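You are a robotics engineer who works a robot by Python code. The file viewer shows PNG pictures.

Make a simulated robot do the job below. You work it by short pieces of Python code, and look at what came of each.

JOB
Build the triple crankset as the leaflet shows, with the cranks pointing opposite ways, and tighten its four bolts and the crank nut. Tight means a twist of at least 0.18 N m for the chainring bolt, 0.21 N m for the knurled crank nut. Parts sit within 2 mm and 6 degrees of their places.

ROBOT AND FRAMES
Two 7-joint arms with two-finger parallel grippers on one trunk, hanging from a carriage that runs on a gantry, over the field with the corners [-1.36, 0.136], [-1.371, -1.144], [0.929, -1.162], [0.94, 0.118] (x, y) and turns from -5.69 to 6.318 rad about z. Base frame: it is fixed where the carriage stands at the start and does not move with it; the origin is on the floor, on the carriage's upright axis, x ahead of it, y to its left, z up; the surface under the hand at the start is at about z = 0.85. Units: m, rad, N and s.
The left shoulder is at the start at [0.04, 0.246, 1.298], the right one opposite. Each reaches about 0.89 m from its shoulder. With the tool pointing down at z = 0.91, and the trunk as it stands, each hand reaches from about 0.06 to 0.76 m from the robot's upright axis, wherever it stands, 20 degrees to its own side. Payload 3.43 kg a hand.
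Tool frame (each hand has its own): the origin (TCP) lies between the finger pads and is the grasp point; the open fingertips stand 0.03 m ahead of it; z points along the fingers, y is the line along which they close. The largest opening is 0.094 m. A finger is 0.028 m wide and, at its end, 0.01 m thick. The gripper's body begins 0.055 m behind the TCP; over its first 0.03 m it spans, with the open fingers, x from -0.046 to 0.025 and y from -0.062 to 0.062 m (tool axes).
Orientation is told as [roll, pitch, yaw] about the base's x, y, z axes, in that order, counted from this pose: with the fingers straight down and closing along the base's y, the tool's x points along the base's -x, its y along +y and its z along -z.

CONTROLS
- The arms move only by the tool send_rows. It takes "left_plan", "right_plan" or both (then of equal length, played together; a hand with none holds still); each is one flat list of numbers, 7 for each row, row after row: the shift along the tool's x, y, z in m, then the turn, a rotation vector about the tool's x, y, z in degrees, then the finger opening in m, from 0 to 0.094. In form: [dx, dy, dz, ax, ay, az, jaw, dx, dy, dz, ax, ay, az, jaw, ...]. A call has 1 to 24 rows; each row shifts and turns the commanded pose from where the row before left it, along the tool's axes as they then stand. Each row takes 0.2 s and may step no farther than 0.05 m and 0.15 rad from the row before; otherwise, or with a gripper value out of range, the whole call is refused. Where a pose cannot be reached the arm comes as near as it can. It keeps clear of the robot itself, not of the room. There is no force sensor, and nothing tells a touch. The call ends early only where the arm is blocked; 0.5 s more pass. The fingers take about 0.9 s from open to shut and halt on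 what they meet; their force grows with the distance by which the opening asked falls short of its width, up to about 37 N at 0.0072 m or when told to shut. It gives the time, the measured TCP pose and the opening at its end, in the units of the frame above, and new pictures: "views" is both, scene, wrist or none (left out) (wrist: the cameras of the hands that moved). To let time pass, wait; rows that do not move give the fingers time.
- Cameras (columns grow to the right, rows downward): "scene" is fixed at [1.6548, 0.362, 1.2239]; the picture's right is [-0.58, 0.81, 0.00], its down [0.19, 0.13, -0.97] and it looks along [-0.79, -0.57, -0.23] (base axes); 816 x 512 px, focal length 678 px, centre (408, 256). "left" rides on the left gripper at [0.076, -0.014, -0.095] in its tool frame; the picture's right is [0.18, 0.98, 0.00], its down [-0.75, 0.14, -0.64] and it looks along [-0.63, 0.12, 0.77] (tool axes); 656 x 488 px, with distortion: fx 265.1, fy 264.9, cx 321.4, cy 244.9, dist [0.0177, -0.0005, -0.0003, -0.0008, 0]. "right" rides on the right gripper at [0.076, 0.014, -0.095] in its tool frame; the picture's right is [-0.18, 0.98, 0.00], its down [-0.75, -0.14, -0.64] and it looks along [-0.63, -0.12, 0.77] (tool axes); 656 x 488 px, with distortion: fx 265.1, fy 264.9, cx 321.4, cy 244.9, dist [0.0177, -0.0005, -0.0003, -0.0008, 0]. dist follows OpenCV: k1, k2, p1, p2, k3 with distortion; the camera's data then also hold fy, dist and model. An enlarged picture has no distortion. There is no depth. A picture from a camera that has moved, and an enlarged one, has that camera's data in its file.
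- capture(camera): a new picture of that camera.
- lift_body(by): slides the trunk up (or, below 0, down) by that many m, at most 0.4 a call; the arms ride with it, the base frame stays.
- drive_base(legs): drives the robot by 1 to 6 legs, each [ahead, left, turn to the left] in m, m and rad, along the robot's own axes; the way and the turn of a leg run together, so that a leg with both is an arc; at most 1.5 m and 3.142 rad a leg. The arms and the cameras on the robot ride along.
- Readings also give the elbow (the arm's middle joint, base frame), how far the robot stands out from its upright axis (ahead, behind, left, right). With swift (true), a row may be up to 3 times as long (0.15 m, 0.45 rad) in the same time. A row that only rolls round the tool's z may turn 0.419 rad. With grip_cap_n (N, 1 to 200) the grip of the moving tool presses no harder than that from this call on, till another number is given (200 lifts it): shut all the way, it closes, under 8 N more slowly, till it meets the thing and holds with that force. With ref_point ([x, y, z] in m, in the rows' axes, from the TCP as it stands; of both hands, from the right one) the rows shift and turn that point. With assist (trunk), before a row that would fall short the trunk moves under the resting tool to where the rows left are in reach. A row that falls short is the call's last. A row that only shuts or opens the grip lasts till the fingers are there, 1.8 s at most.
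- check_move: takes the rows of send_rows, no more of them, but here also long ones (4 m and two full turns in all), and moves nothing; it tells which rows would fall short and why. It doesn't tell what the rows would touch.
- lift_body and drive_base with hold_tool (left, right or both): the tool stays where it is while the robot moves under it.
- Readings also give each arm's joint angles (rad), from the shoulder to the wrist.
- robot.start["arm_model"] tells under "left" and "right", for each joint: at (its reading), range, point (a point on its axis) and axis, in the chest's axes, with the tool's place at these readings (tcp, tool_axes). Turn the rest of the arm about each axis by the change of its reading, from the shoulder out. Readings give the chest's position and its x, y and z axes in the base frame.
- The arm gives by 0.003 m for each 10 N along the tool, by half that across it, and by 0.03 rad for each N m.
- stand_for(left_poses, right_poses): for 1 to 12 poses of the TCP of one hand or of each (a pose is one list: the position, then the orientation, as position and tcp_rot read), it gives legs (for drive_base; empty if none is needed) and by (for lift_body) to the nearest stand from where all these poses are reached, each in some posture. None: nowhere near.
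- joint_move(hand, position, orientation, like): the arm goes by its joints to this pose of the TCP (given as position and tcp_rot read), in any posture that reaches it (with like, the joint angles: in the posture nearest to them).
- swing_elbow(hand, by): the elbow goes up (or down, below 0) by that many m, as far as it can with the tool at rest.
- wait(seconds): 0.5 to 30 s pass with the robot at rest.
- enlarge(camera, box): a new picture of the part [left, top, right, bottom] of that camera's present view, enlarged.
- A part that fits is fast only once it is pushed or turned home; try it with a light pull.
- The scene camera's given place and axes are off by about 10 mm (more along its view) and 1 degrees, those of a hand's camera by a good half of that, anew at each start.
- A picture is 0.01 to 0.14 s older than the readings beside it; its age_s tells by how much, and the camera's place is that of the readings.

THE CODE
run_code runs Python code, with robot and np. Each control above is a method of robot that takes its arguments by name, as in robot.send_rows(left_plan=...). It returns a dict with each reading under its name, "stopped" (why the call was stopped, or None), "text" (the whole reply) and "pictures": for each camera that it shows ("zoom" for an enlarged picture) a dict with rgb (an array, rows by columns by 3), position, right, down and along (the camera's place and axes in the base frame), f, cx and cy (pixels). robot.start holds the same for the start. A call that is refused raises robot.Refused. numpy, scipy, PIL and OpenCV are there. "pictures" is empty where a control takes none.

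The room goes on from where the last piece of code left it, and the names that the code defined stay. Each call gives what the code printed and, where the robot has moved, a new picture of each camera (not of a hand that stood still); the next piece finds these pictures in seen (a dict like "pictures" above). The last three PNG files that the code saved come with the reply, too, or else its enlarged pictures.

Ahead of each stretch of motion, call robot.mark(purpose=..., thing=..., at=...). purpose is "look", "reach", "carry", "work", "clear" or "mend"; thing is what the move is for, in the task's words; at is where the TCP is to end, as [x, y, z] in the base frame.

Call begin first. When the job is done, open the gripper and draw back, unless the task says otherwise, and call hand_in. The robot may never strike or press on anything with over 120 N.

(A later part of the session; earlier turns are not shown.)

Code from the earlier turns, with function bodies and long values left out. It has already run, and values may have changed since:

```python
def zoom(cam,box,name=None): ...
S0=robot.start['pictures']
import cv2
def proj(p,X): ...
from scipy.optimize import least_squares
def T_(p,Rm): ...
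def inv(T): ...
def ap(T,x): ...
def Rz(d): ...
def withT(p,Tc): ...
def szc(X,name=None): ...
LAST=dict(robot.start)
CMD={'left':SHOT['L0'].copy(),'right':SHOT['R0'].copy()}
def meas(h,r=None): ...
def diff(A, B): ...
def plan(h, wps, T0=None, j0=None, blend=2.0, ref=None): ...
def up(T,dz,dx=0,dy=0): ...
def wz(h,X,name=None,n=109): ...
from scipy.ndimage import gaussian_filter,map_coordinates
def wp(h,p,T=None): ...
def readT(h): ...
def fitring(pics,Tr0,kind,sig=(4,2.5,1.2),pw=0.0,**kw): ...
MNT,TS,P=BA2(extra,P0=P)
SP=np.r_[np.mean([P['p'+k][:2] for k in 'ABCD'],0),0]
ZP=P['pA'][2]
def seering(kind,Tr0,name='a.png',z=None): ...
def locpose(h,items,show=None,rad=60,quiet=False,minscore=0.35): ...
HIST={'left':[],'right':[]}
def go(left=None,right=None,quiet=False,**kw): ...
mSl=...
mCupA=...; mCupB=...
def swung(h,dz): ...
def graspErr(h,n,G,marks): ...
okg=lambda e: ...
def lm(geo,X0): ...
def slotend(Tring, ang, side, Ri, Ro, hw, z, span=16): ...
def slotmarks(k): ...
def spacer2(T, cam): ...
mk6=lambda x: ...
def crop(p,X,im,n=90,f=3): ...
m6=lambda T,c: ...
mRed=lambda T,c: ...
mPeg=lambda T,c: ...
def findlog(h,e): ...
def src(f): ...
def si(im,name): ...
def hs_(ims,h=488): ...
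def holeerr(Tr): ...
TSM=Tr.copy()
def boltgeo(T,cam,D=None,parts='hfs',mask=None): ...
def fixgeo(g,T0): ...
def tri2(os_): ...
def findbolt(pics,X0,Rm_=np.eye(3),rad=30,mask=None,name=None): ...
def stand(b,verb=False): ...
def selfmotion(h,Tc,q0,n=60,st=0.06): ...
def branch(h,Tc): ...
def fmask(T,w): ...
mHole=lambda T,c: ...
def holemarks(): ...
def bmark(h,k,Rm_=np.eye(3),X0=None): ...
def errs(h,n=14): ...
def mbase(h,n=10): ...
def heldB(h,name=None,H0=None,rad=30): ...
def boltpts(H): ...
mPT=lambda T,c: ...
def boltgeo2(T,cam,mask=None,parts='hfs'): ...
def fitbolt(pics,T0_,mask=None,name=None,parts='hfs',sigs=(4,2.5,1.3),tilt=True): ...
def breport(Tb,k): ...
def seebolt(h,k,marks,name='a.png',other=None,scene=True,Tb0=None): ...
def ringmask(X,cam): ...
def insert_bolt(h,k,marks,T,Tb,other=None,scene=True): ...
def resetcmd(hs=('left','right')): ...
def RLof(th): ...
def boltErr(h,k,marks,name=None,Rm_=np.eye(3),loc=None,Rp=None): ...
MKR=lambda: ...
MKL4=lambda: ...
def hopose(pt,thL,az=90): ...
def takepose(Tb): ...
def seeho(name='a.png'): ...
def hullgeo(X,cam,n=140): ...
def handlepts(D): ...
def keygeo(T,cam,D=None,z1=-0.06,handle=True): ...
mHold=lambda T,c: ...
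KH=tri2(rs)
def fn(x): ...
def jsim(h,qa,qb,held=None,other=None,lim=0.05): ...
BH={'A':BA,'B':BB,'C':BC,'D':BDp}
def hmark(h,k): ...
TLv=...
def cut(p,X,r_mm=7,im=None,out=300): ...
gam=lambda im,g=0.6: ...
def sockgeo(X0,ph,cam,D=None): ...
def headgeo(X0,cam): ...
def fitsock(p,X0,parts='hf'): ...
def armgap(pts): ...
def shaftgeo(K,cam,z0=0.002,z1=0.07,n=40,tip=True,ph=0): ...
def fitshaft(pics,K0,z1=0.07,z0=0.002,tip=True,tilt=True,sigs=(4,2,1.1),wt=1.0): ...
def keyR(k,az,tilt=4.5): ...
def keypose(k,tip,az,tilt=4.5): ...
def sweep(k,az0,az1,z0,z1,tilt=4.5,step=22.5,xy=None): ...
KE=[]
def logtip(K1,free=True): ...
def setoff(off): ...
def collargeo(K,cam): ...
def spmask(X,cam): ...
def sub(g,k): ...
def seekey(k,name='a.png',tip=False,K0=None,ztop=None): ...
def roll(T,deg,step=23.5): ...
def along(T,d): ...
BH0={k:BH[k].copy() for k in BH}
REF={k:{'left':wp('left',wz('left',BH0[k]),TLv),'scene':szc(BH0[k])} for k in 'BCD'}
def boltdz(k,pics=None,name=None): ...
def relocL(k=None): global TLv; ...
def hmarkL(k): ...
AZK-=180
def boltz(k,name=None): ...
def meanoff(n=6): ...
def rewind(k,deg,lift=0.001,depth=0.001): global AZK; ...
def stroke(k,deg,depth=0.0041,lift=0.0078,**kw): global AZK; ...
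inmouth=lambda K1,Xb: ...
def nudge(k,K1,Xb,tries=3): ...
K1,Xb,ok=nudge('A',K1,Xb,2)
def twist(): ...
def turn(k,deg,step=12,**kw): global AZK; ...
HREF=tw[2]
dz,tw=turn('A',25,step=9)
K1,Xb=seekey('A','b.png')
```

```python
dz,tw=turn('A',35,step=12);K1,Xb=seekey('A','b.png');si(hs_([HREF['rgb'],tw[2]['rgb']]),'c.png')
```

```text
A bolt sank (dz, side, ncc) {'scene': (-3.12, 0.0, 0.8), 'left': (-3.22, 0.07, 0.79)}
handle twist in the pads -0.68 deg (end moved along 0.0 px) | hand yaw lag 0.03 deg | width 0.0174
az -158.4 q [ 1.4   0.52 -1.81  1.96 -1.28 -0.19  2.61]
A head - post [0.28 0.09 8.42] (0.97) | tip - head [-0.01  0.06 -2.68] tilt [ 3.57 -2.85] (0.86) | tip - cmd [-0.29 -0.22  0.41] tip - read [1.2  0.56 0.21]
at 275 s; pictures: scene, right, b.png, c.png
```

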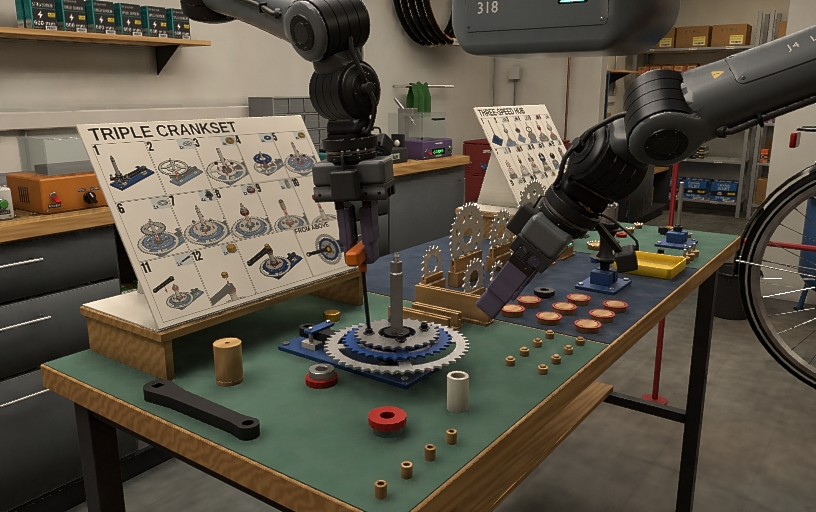

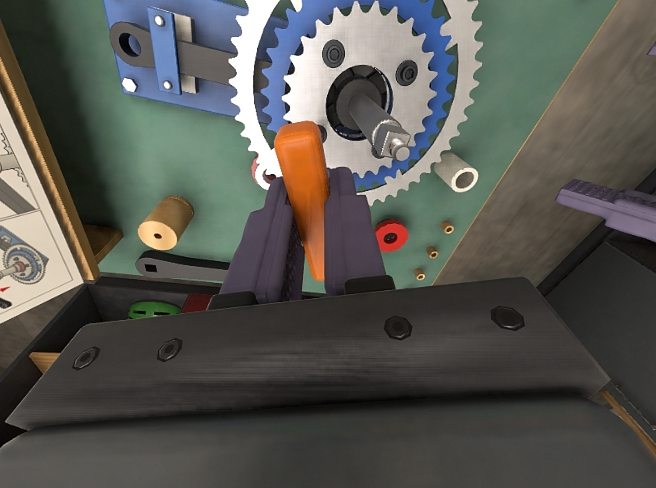

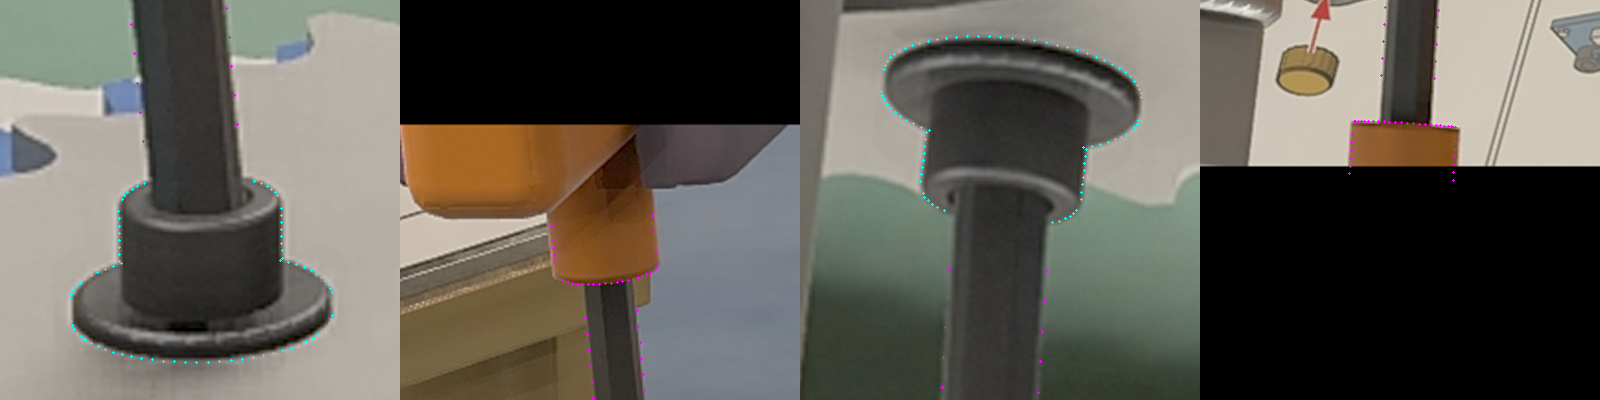

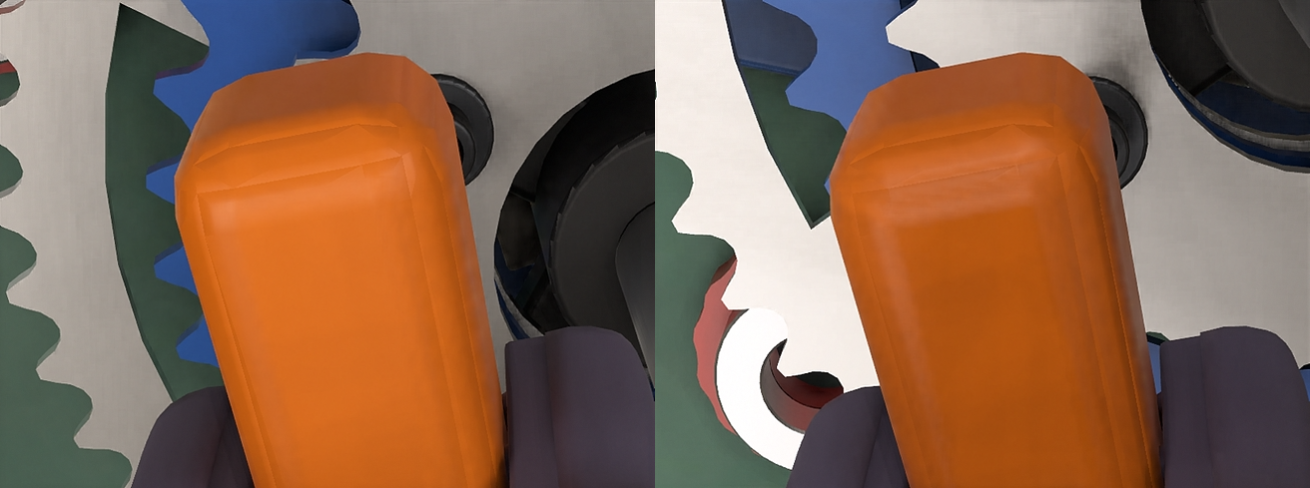

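```python
def hedges(p):
    im=p['rgb'].astype(np.float32);o=gaussian_filter((im[...,0]-im[...,2])/(im[...,0]+im[...,2]+30),0.8)
    m=cv2.morphologyEx((o>0.33).astype(np.uint8),cv2.MORPH_OPEN,np.ones((25,25),np.uint8));n,l=cv2.connectedComponents(m);m=l==l[280,330];out=[]
    L_=[gaussian_filter(np.log(im[...,c]+12),0.9) for c in range(3)];G=np.sqrt(sum(np.gradient(c,axis=1)**2 for c in(L_[0]-L_[2],L_[0]-L_[1])))+0.5*np.sqrt(sum(np.gradient(c,axis=1)**2 for c in L_))
    for side,ys in((0,range(225,375,2)),(-1,range(140,315,2))):
        pts=[]
        for y in ys:
            xs=np.nonzero(m[y])[0]
            if not len(xs):continue
            x0=xs[side];seg=np.arange(x0-(14 if side==0 else 3),x0+(4 if side==0 else 15));g=G[y,seg];i=int(np.clip(g.argmax(),1,len(g)-2));pts.append((y,seg[i]+0.5*(g[i-1]-g[i+1])/(g[i-1]-2*g[i]+g[i+1]-1e-9)))
        pts=np.array(pts);r_=least_squares(lambda c:c[0]+c[1]*(pts[:,0]-250)-pts[:,1],[np.median(pts[:,1]),0.2],loss='cauchy',f_scale=0.4);out.append(r_.x)
    return np.array(out)
HBOX=None
def hpic():
    u,v=proj(withT(S0['right'],MNT['right']),np.array([0.03,0,0.012]))[0];l=int(u-109/2);t=int(v-81/2);return zoom('right',[l,t,l+109,t+81])
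print(hedges(HREF).round(2).tolist());print(hedges(tw[2]).round(2).tolist());print([hedges(hpic()).round(2).tolist() for _ in range(2)])
print([(round(np.degrees(np.arctan2(e_['path'][-1][0][1,0],e_['path'][-1][0][0,0]))),diff(e_['path'][-1][0],e_['read'])[5]) for e_ in HIST['right'][-16:]])
```

```text
[[184.83, 0.29], [476.48, 0.17]]
[[185.4, 0.29], [476.5, 0.17]]
[[[185.39, 0.29], [476.5, 0.17]], [[185.4, 0.29], [476.5, 0.17]]]
[(0, np.float64(-0.06)), (144, np.float64(-0.13)), (144, np.float64(0.2)), (24, np.float64(-0.09)), (-156, np.float64(-0.0)), (150, np.float64(-0.1)), (-156, np.float64(-0.11)), (150, np.float64(-0.09)), (150, np.float64(-0.19)), (150, np.float64(-0.08)), (-156, np.float64(-0.09)), (92, np.float64(-0.09)), (-58, np.float64(-0.16)), (-98, np.float64(-0.12)), (-123, np.float64(-0.06)), (-158, np.float64(-0.0))]
at 275 s; pictures: 1142_zoom.png, 1143_zoom.png
```

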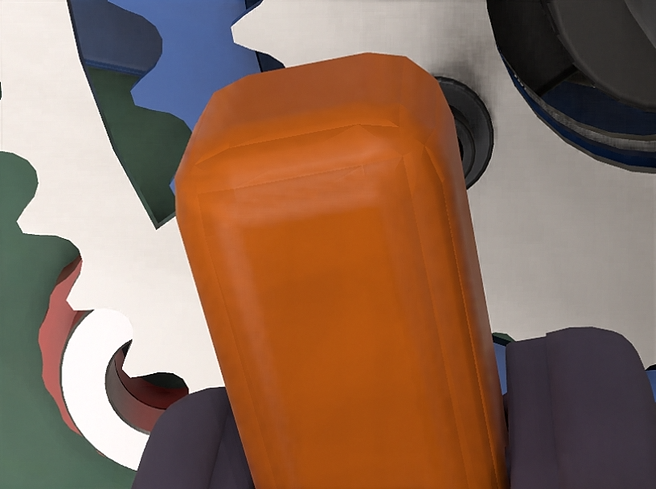

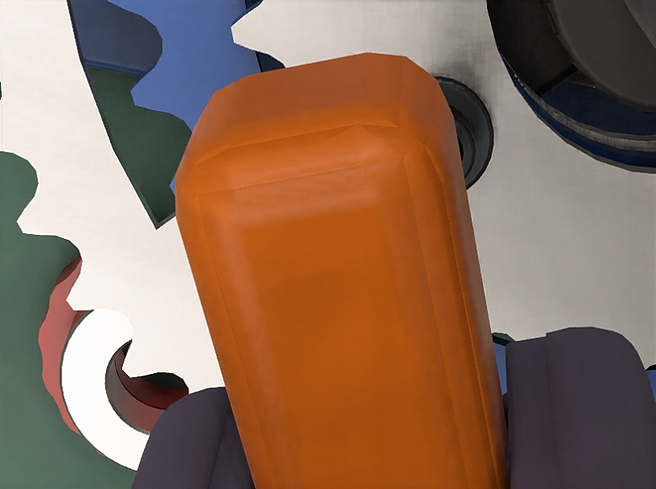

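```python
HE0=hedges(HREF)[:,0]
def twist():
    p=hpic();d_=hedges(p)[:,0]-HE0;d=diff(CMD['right'],readT('right'));print('handle shift in the pads px',d_.round(2),'| hand yaw lag %.2f deg'%d[5],'| width',LAST['right_width']);return d_.mean(),d[5],p
K1,Xb=rewind('A',188,lift=0.0072,depth=0.0008)
K1,Xb,ok=nudge('A',K1,Xb,2);print(ok);tw=twist()
if ok:
    dz,K1,Xb=stroke('A',50,depth=0.0038,lift=0);tw=twist();si(hs_([HREF['rgb'],tw[2]['rgb']]),'c.png')
```

```text
right pos [ 0.986  -0.2008  1.0407] read-cmd [-0.46  0.57 -1.57 -0.   -0.28 -0.13] w 0.0174 q [ 1.66  0.42 -2.13  2.   -1.   -0.08 -0.57] elb [ 0.981 -0.46   1.451]
A head - post [0.29 0.1  8.4 ] (0.97) | tip - head [ 0.03 -0.02 -1.45] tilt [ 2.7  -3.15] (0.85) | tip - cmd [ 0.07 -0.1  -0.73] tip - read [-0.1  -0.69  0.87]
[ 1.1468  0.3554 -0.6856]
True
handle shift in the pads px [1.28 0.5 ] | hand yaw lag -0.13 deg | width 0.0174
right pos [ 0.9859 -0.2025  1.0406] read-cmd [-1.33 -1.08  0.93  0.14 -0.27 -0.47] w 0.0174 q [ 1.57  0.46 -2.03  1.98 -1.09 -0.13  0.26] elb [ 0.977 -0.474  1.425]
A bolt sank (dz, side, ncc) {'scene': (-3.24, -0.01, 0.81), 'left': (-3.41, 0.08, 0.79)}
A head - post [0.27 0.09 8.26] (0.96) | tip - head [ 0.02 -0.06 -2.56] tilt [ 2.76 -2.94] (0.87) | tip - cmd [-0.03 -0.32  1.01] tip - read [0.65 0.4  0.1 ]
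handle shift in the pads px [1.09 1.13] | hand yaw lag -0.47 deg | width 0.0174
at 280 s; pictures: scene, right, a.png, b.png, c.png
```

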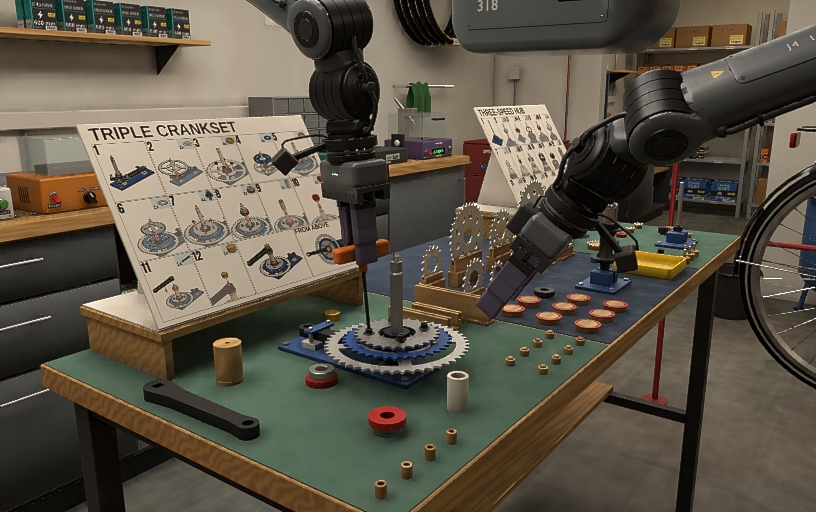

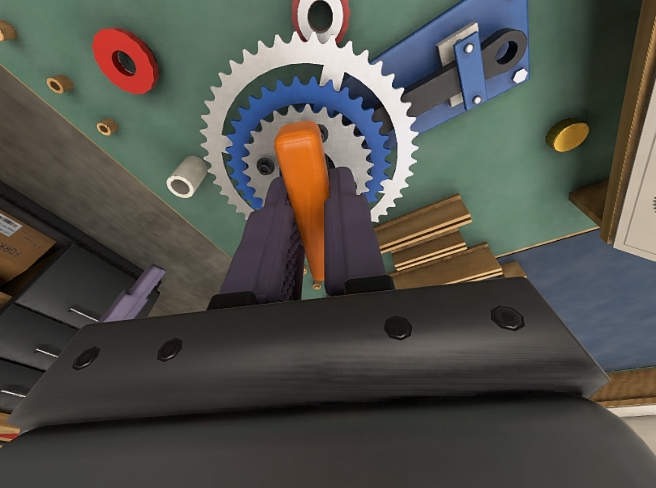

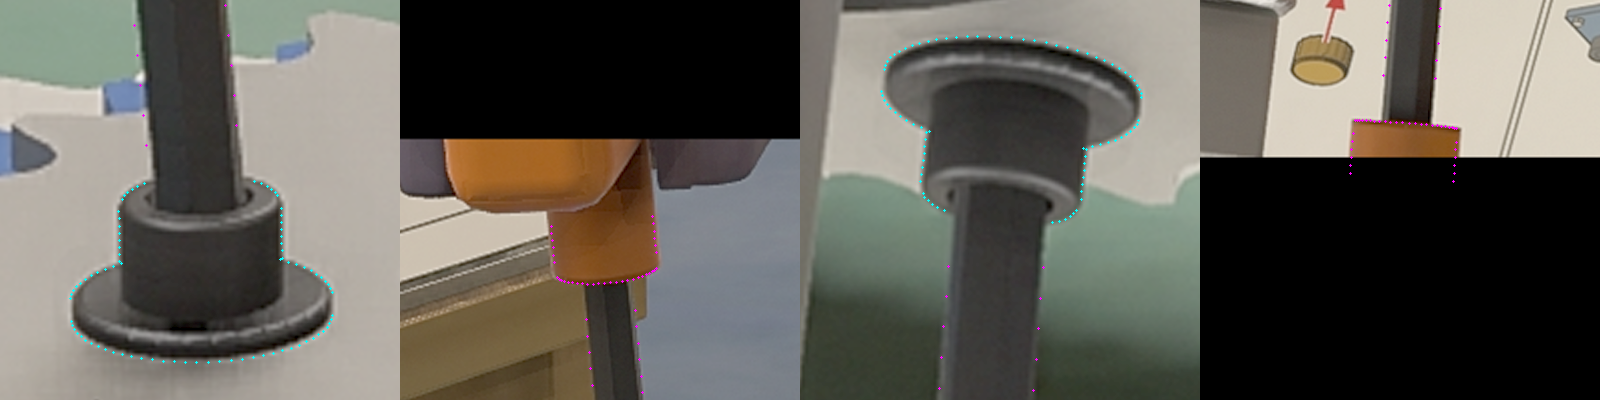

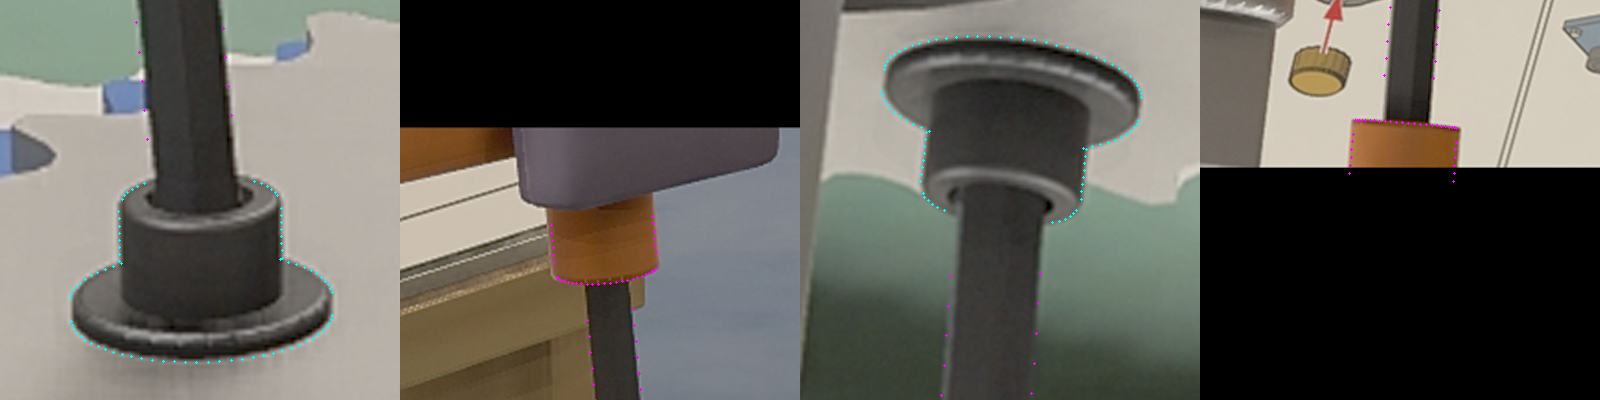

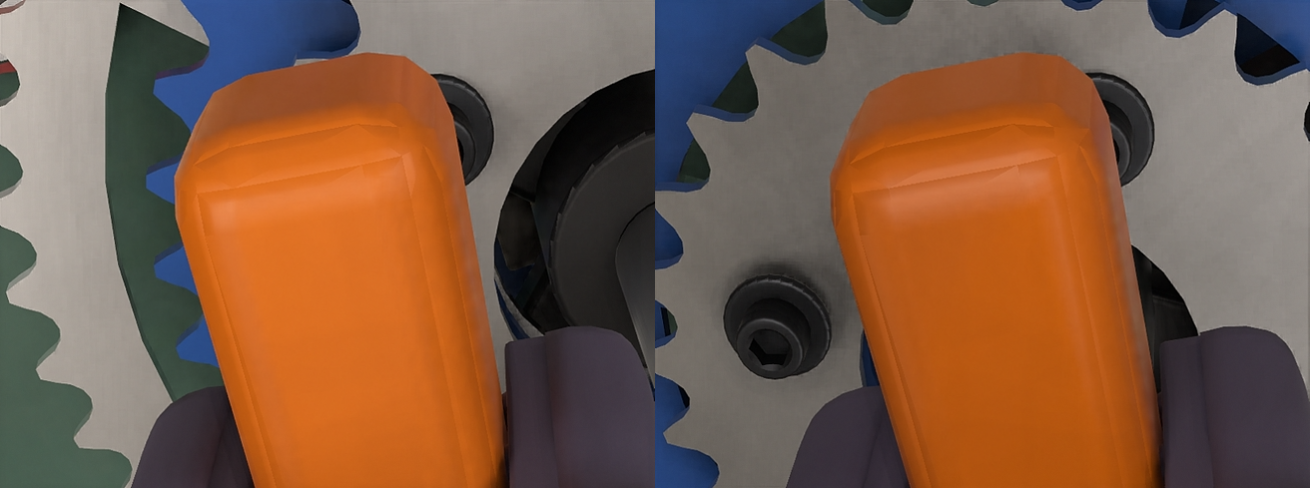

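```python
dz,tw=turn('A',40,step=14);K1,Xb=seekey('A','b.png');si(hs_([HREF['rgb'],tw[2]['rgb']]),'c.png')
```

```text
A bolt sank (dz, side, ncc) {'scene': (-3.34, -0.01, 0.8), 'left': (-3.52, 0.1, 0.78)}
handle shift in the pads px [-0.    1.12] | hand yaw lag -0.05 deg | width 0.0174
az -60.4 q [ 1.54  0.48 -1.96  1.99 -1.16 -0.13  0.95]
A head - post [0.26 0.07 8.13] (0.96) | tip - head [-0.02  0.14 -2.53] tilt [ 3.07 -2.59] (0.87) | tip - cmd [-0.22 -0.2   0.92] tip - read [ 0.05  0.84 -0.09]
at 281 s; pictures: scene, right, b.png, c.png
```

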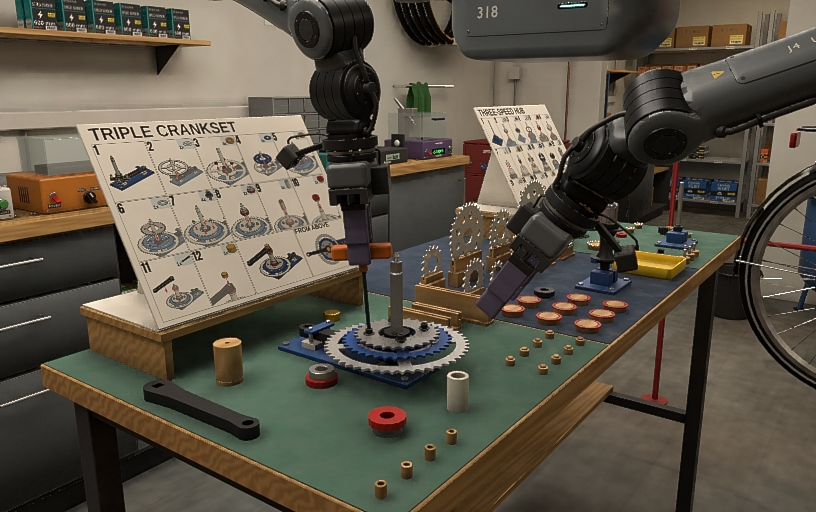

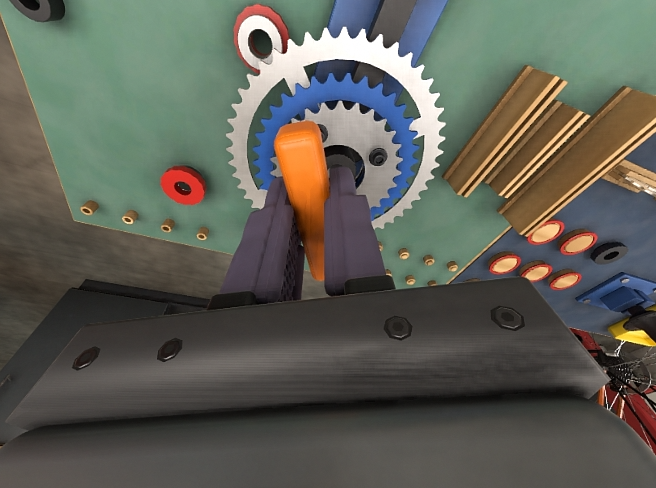

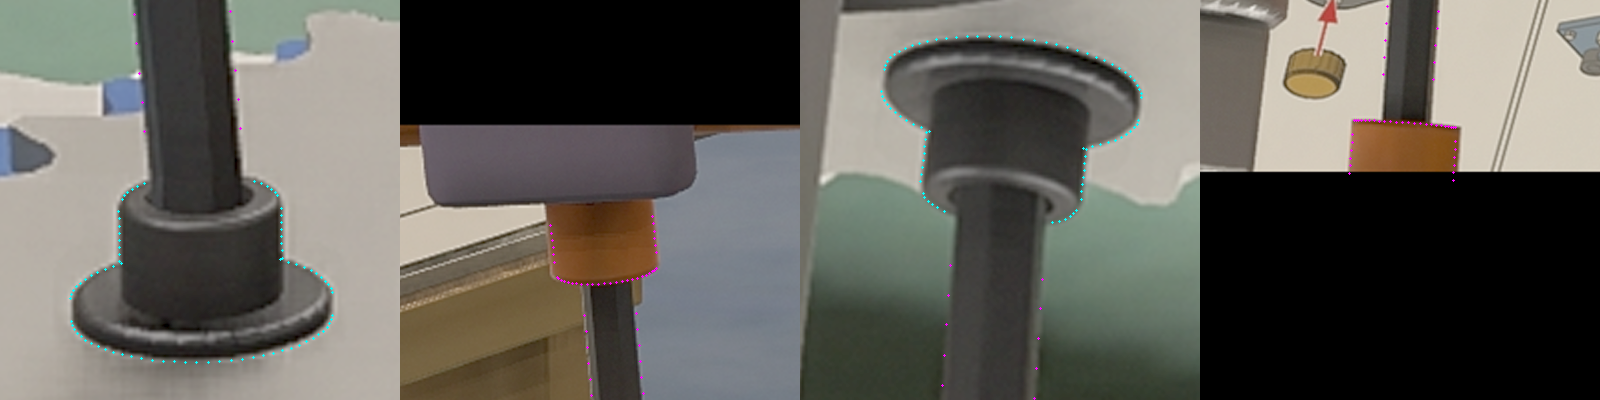

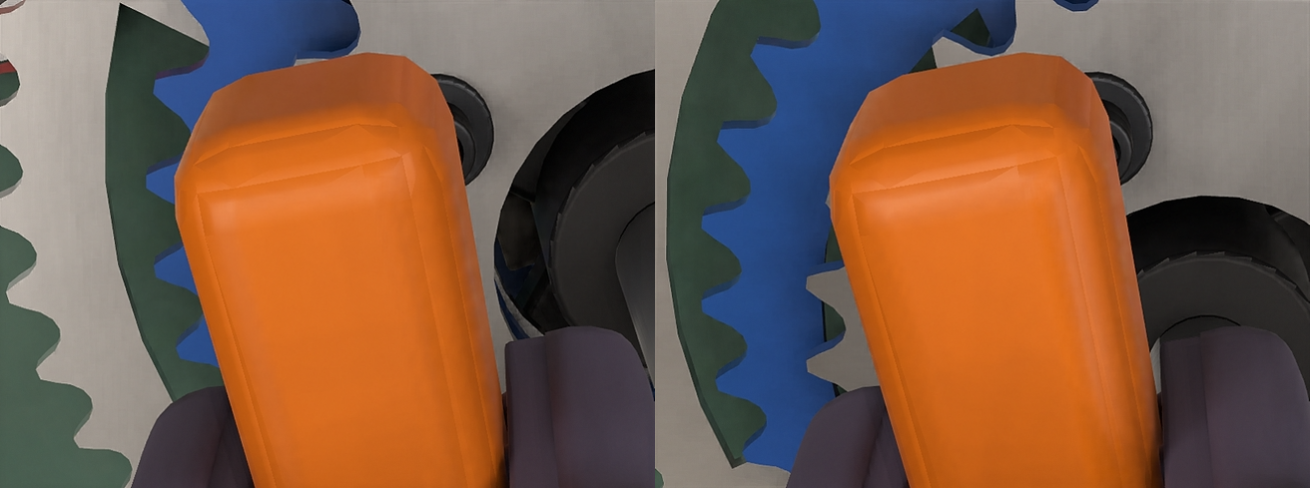

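```python
ps_=szc(BH['A']);pl_=wp('left',wz('left',BH['A']),TLv)
ims=[gam(cut(p,X+[0,0,-0.0055],10,out=460)[0],0.5) for p,X in((REF['A']['scene'],BH0['A']),(ps_,BH['A']),(REF['A']['left'],BH0['A']),(pl_,BH['A']))]
si(np.hstack(ims),'a.png')
im=ims[0].astype(float).mean(2)[:,215:245].mean(1);im2=ims[1].astype(float).mean(2)[:,215:245].mean(1)
print(np.c_[np.arange(280,360,4),im[280:360:4].round(),im2[280:360:4].round()].astype(int).tolist())
Tr=seering if False else None
s1=szc([SP[0],SP[1],0.908]);l1=wp('left',wz('left',[SP[0],SP[1],0.908]),TLv)
Tr,sc_=fitring([s1,l1],TSM,'small',holes=());print(diff(TSM,Tr),Tr[2,3]+0.0015-ZP)
```

```text
[[280, 85, 63], [284, 84, 62], [288, 74, 50], [292, 97, 65], [296, 144, 109], [300, 152, 140], [304, 125, 130], [308, 83, 88], [312, 71, 67], [316, 66, 49], [320, 65, 44], [324, 65, 40], [328, 60, 48], [332, 47, 107], [336, 33, 132], [340, 29, 138], [344, 34, 138], [348, 36, 137], [352, 41, 140], [356, 42, 144]]
[-0.21  0.   -0.17  0.65  0.05  0.93] 0.000998109912859313
at 281 s; pictures: a.png
```

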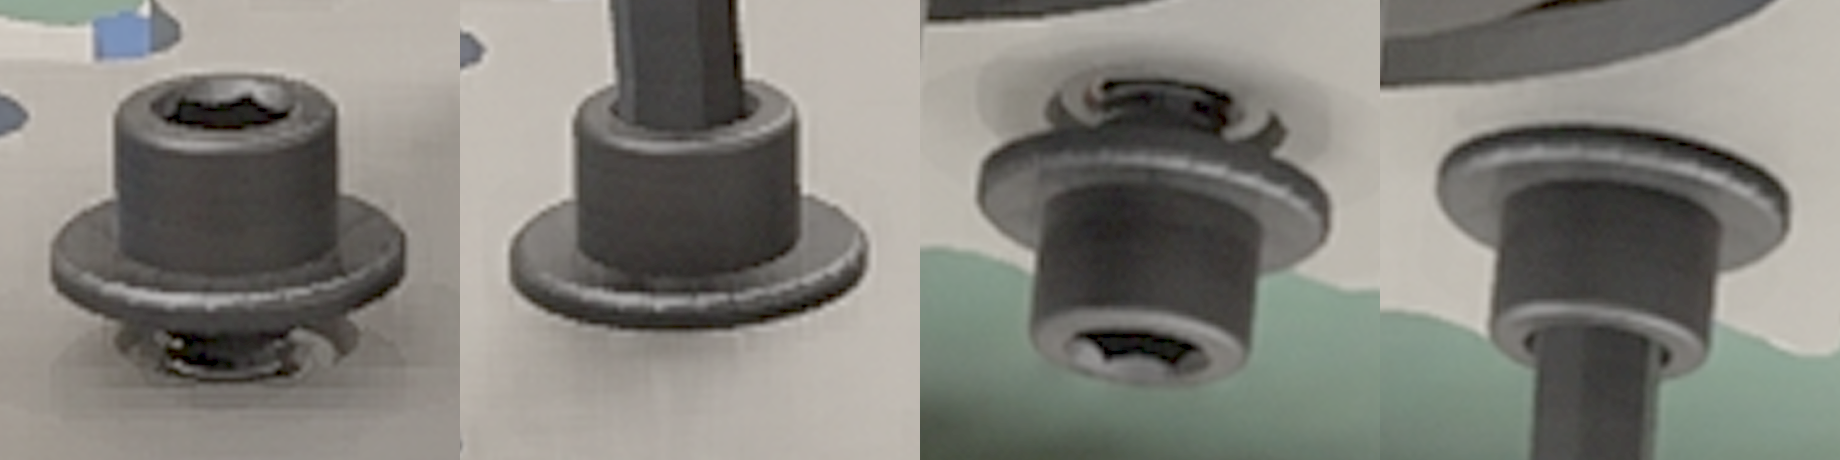

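```python
dz,tw=turn('A',45,step=15);K1,Xb=seekey('A','b.png');si(hs_([HREF['rgb'],tw[2]['rgb']]),'c.png')
```

```text
A bolt sank (dz, side, ncc) {'scene': (-3.47, 0.0, 0.81), 'left': (-3.64, 0.07, 0.79)}
handle shift in the pads px [-0.28  0.25] | hand yaw lag 0.09 deg | width 0.0174
az -105.4 q [ 1.47  0.5  -1.88  1.98 -1.23 -0.16  1.71]
A head - post [0.27 0.08 8.03] (0.96) | tip - head [ 0.03  0.02 -2.54] tilt [ 3.28 -2.55] (0.87) | tip - cmd [-0.32 -0.26  0.82] tip - read [-0.06 -0.01 -0.35]
at 282 s; pictures: scene, right, b.png, c.png
```

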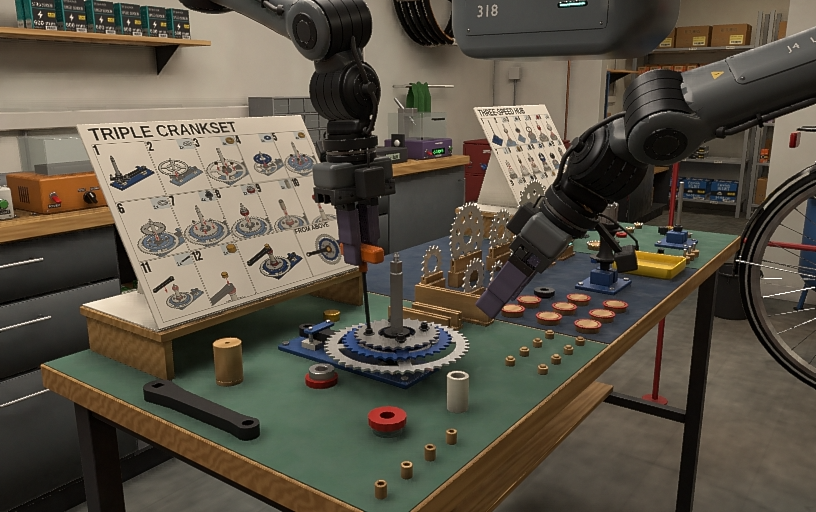

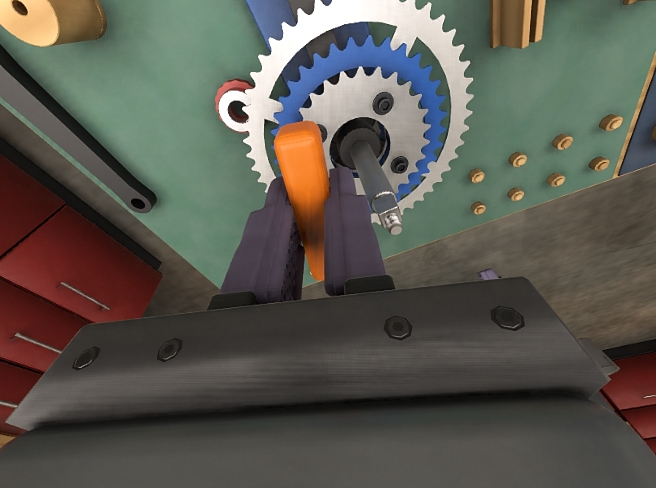

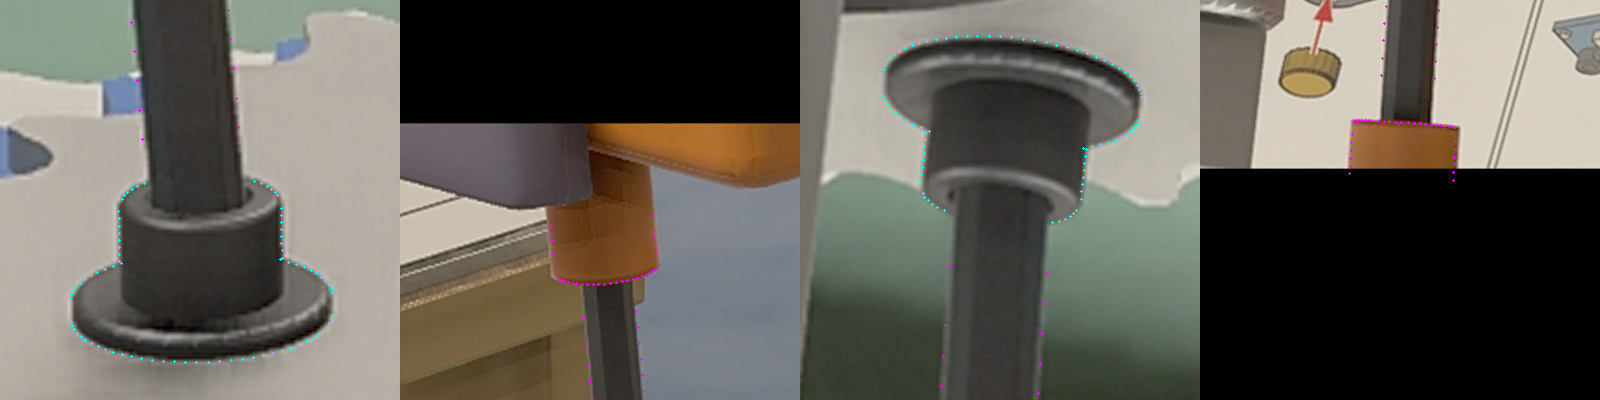

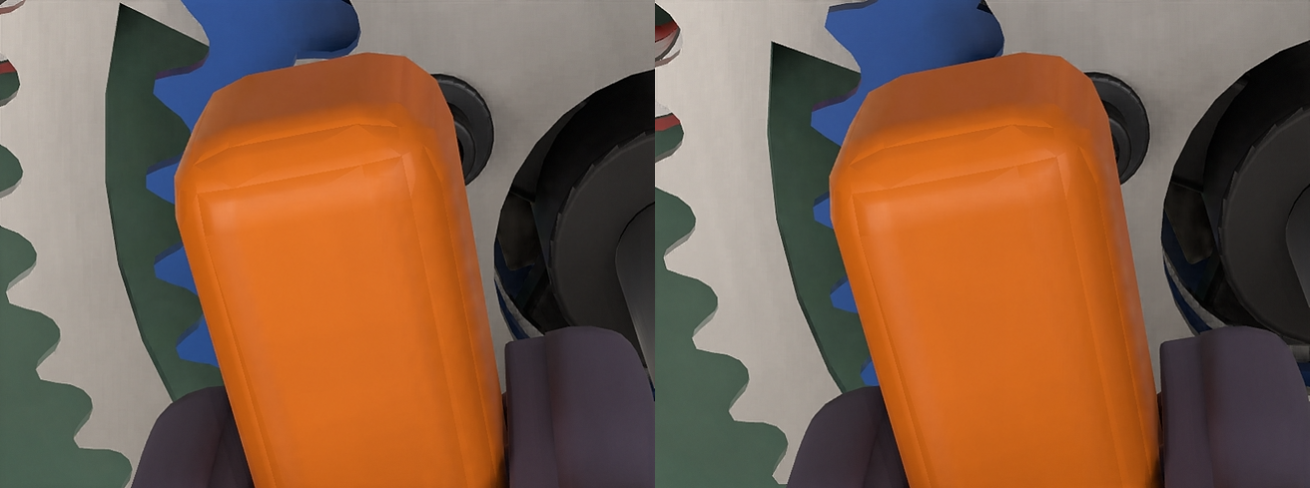

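```python
dz,tw=turn('A',30,step=10,grip_cap_n=9);K1,Xb=seekey('A','b.png');si(hs_([HREF['rgb'],tw[2]['rgb']]),'c.png')
```

```text
A bolt sank (dz, side, ncc) {'scene': (-3.53, -0.01, 0.81), 'left': (-3.7, 0.05, 0.79)}
handle shift in the pads px [-2.47 -1.64] | hand yaw lag 0.18 deg | width 0.0173
az -135.4 q [ 1.43  0.52 -1.83  1.97 -1.26 -0.18  2.22]
A head - post [0.3  0.1  7.96] (0.97) | tip - head [-0.05  0.12 -2.55] tilt [ 3.35 -1.92] (0.87) | tip - cmd [-0.44 -0.04  0.75] tip - read [ 1.06 -0.58  0.18]
at 283 s; pictures: scene, right, b.png, c.png
```

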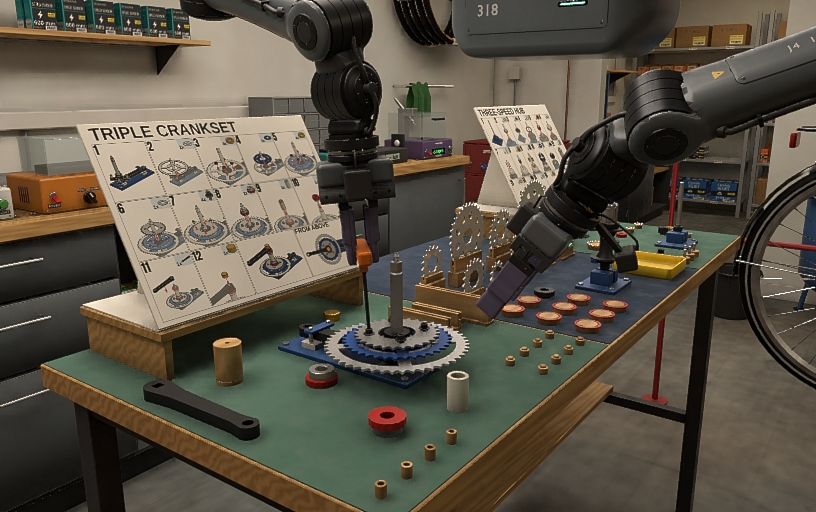

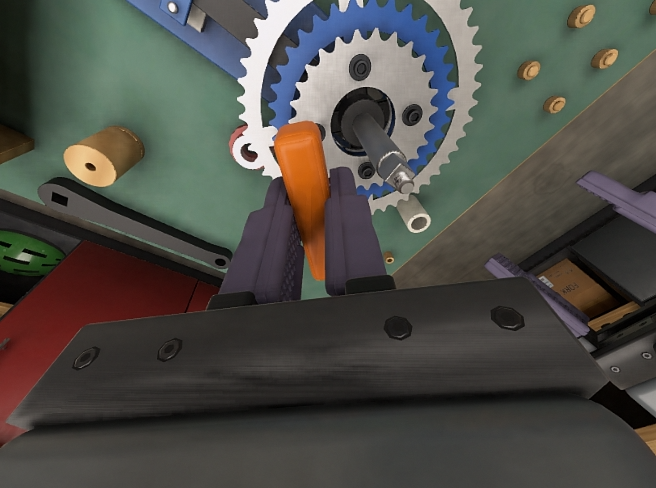

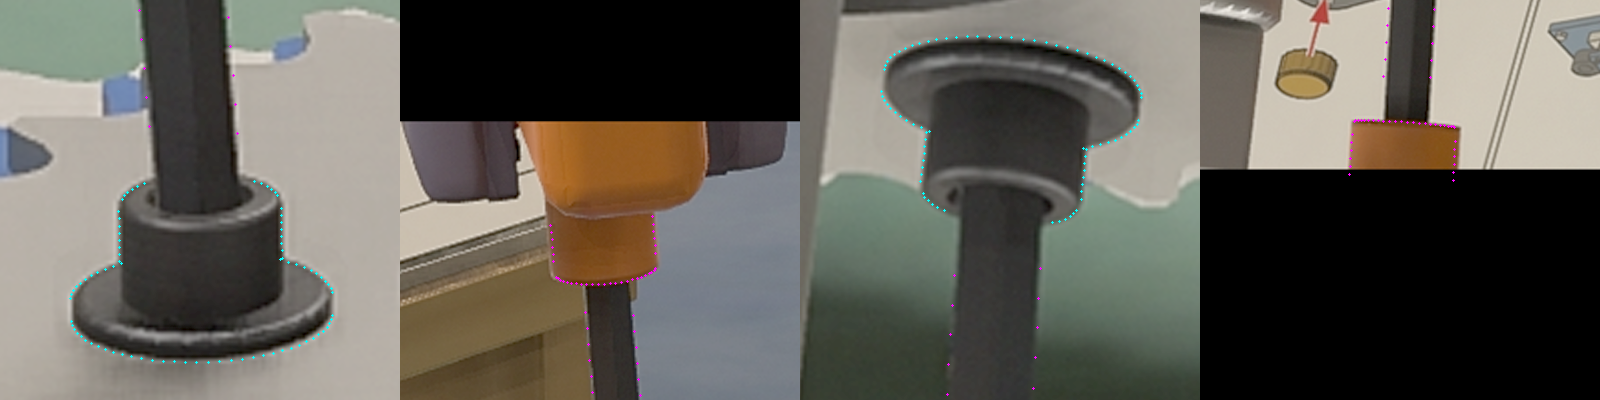

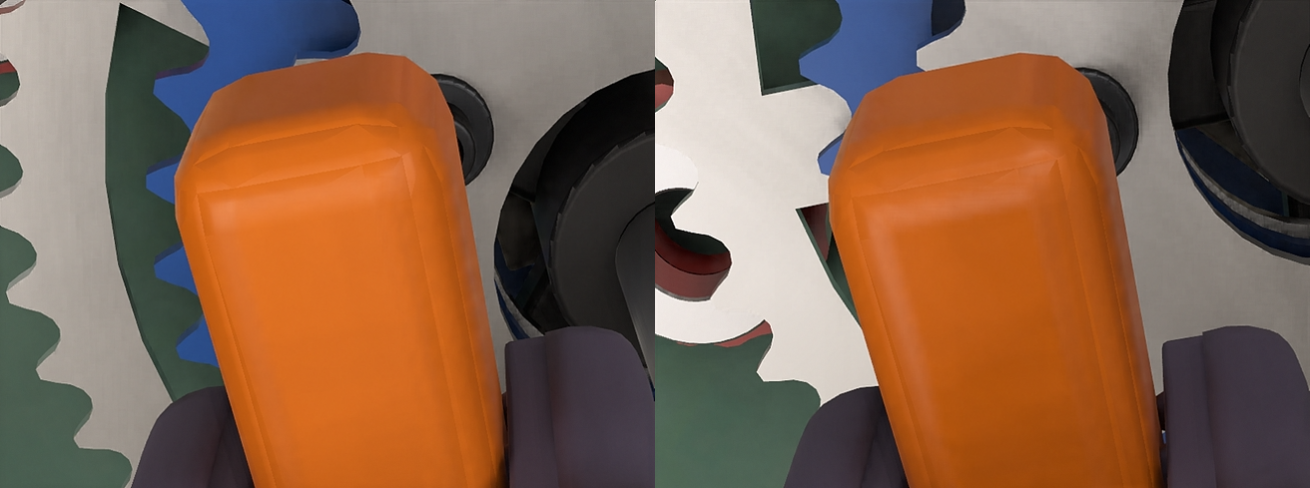

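```python
dz,tw=turn('A',18,step=6);K1,Xb=seekey('A','b.png');si(hs_([HREF['rgb'],tw[2]['rgb']]),'c.png')
```

```text
A bolt sank (dz, side, ncc) {'scene': (-3.58, -0.01, 0.8), 'left': (-3.77, 0.09, 0.78)}
handle shift in the pads px [-1.53 -1.6 ] | hand yaw lag -0.02 deg | width 0.0173
az -153.4 q [ 1.46  0.51 -1.86  1.98 -1.24 -0.17  2.55]
A head - post [0.25 0.07 7.89] (0.97) | tip - head [ 0.05 -0.03 -2.53] tilt [ 3.43 -2.12] (0.86) | tip - cmd [-0.39 -0.15  0.71] tip - read [ 0.84 -1.38 -0.1 ]
at 284 s; pictures: scene, right, b.png, c.png
```

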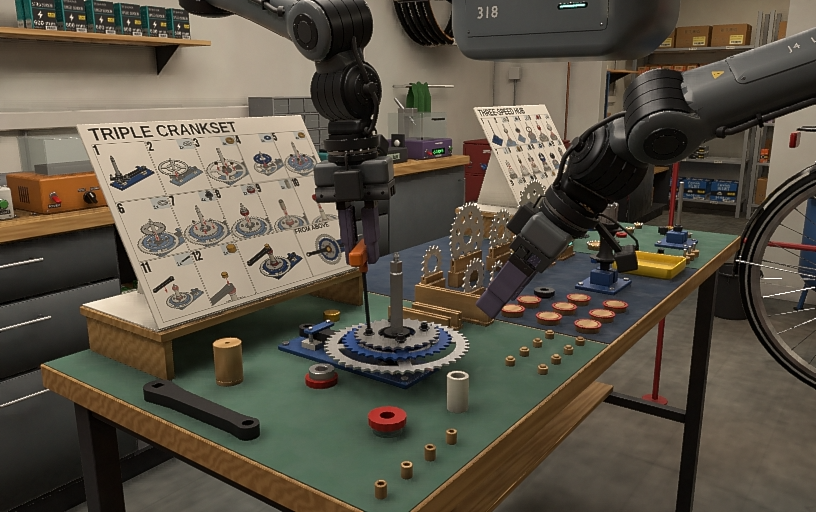

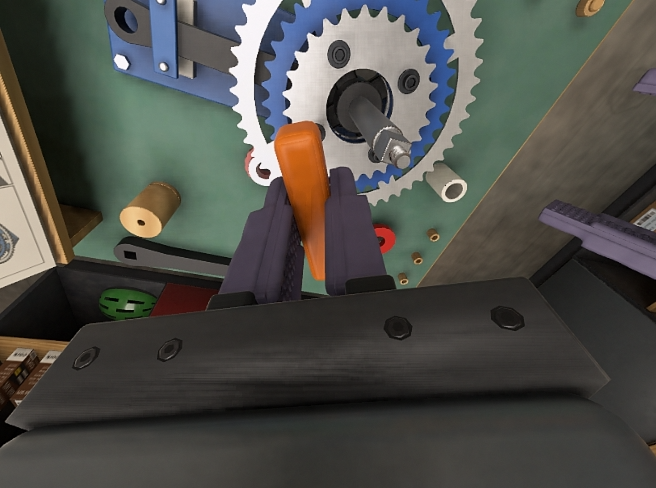

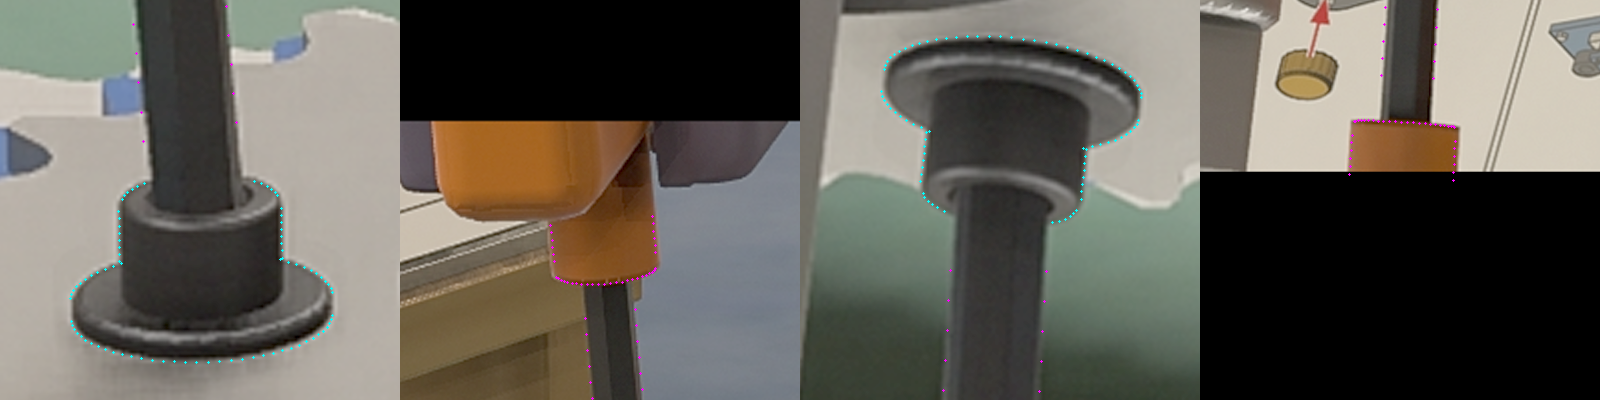

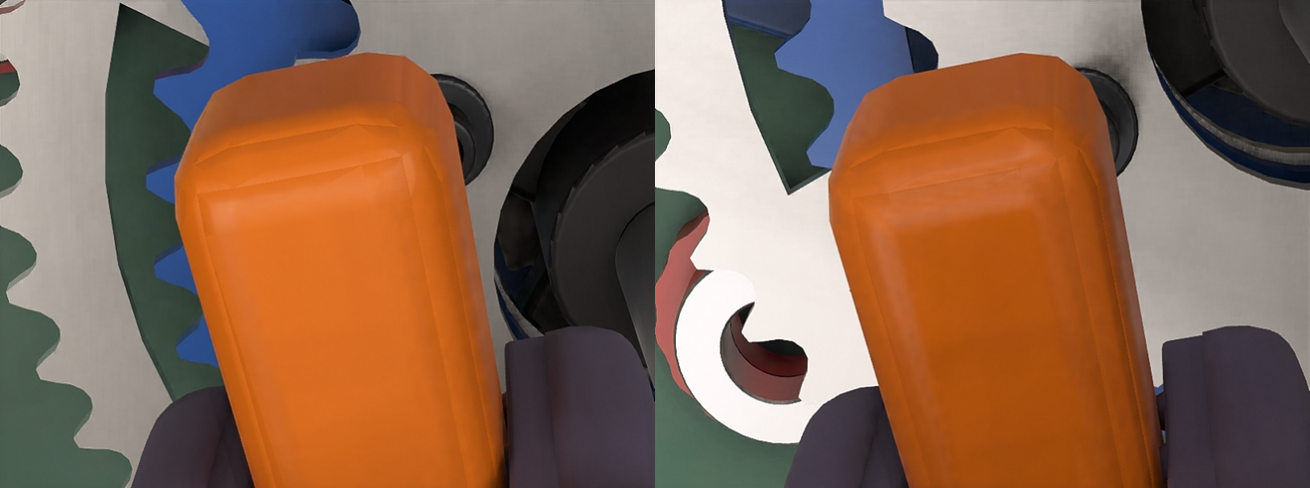

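```python
T1=CMD['right']@T_([0,0,0],Rz(-4));AZK+=4
go(right=[(T1,0.0)]+plan('right',[(along(T1,-0.0072),0.004)],T0=T1,blend=1),grip_cap_n=18)
def rmarks(k):
    T=readT('right');cam=(T@MNT['right'])[:3,3];o=[]
    for j in 'ABCD':
        if j!=k and spmask(BH[j][None],cam)[0]:
            g=boltgeo(T_(BH[j],np.eye(3)),cam,parts='hf');o.append(('b'+j,BH[j],fixgeo(g,T_(BH[j],np.eye(3)))))
    return o+[('cupB',P['cupB'],mCupB),('sleeve',P['sleeve'],mSl),('cupA',P['cupA'],mCupA),('hold',KH,mHold)]
def vis(X,T):
    Xt=ap(inv(T),X);c=MNT['right'][:3,3];d=Xt-c
    for z_,lo,hi in((0.0,(-0.045,-0.03),(0.043,0.03)),(0.03,(-0.045,-0.025),(0.043,0.022)),(-0.055,(-0.2,-0.08),(0.03,0.08))):
        if d[2]>0:
            Y=c+d*(z_-c[2])/d[2]
            if lo[0]<Y[0]<hi[0] and lo[1]<Y[1]<hi[1]:return False
    return d[2]>0
def keyinhand(k,name=None):
    T0_=readT('right');T,obs=locpose('right',[m for m in rmarks(k) if vis(m[1],T0_)],name,rad=25,quiet=True,minscore=0.5);relocL(k);K1,Xb=seekey(k,'b.png',tip=True);Hk=inv(T)@K1
    print('tip in tool',(Hk[:3,3]*1000).round(2),'axis',np.degrees(Hk[:2,2]).round(2));return T,K1,Xb,Hk
TRt,K1,Xb,Hk=keyinhand('A','a.png');tw=twist()
print('socket phase',fitsock(wp('left',wz('left',BH['A']),TLv),BH['A'],'f')[1:],fitsock(szc(BH['A']),BH['A'],'f')[1:],'key phase',AZK%60)
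```

```text
right pos [ 0.9861 -0.2014  1.0456] read-cmd [-1.03  0.52 -0.17  0.42  0.32 -0.05] w 0.0174 q [ 1.47  0.52 -1.85  1.99 -1.25 -0.14  2.48] elb [ 0.969 -0.487  1.394]
res [0.18 0.07 0.13 0.03] true-cmd [-0.08  1.27 -0.67  0.33  0.37 -0.01] true-read [ 0.95  0.75 -0.5 ]
A head - post [0.29 0.09 7.94] (0.97) | tip - head [0.32 0.44 3.49] tilt [ 3.79 -2.86] (0.66) | tip - cmd [-0.47  0.73 -0.4 ] tip - read [ 1.26 -0.73 -0.33]
tip in tool [  0.08  -1.39 126.31] axis [-0.58  0.45]
handle shift in the pads px [-0.12 -0.59] | hand yaw lag -0.05 deg | width 0.0174
socket phase (np.float64(36.108068123646774), np.float64(0.18081485265896224)) (np.float64(34.54867767514183), np.float64(0.23977363685686015)) key phase 30.62528224579063
at 285 s; pictures: scene, right, a.png, b.png
```

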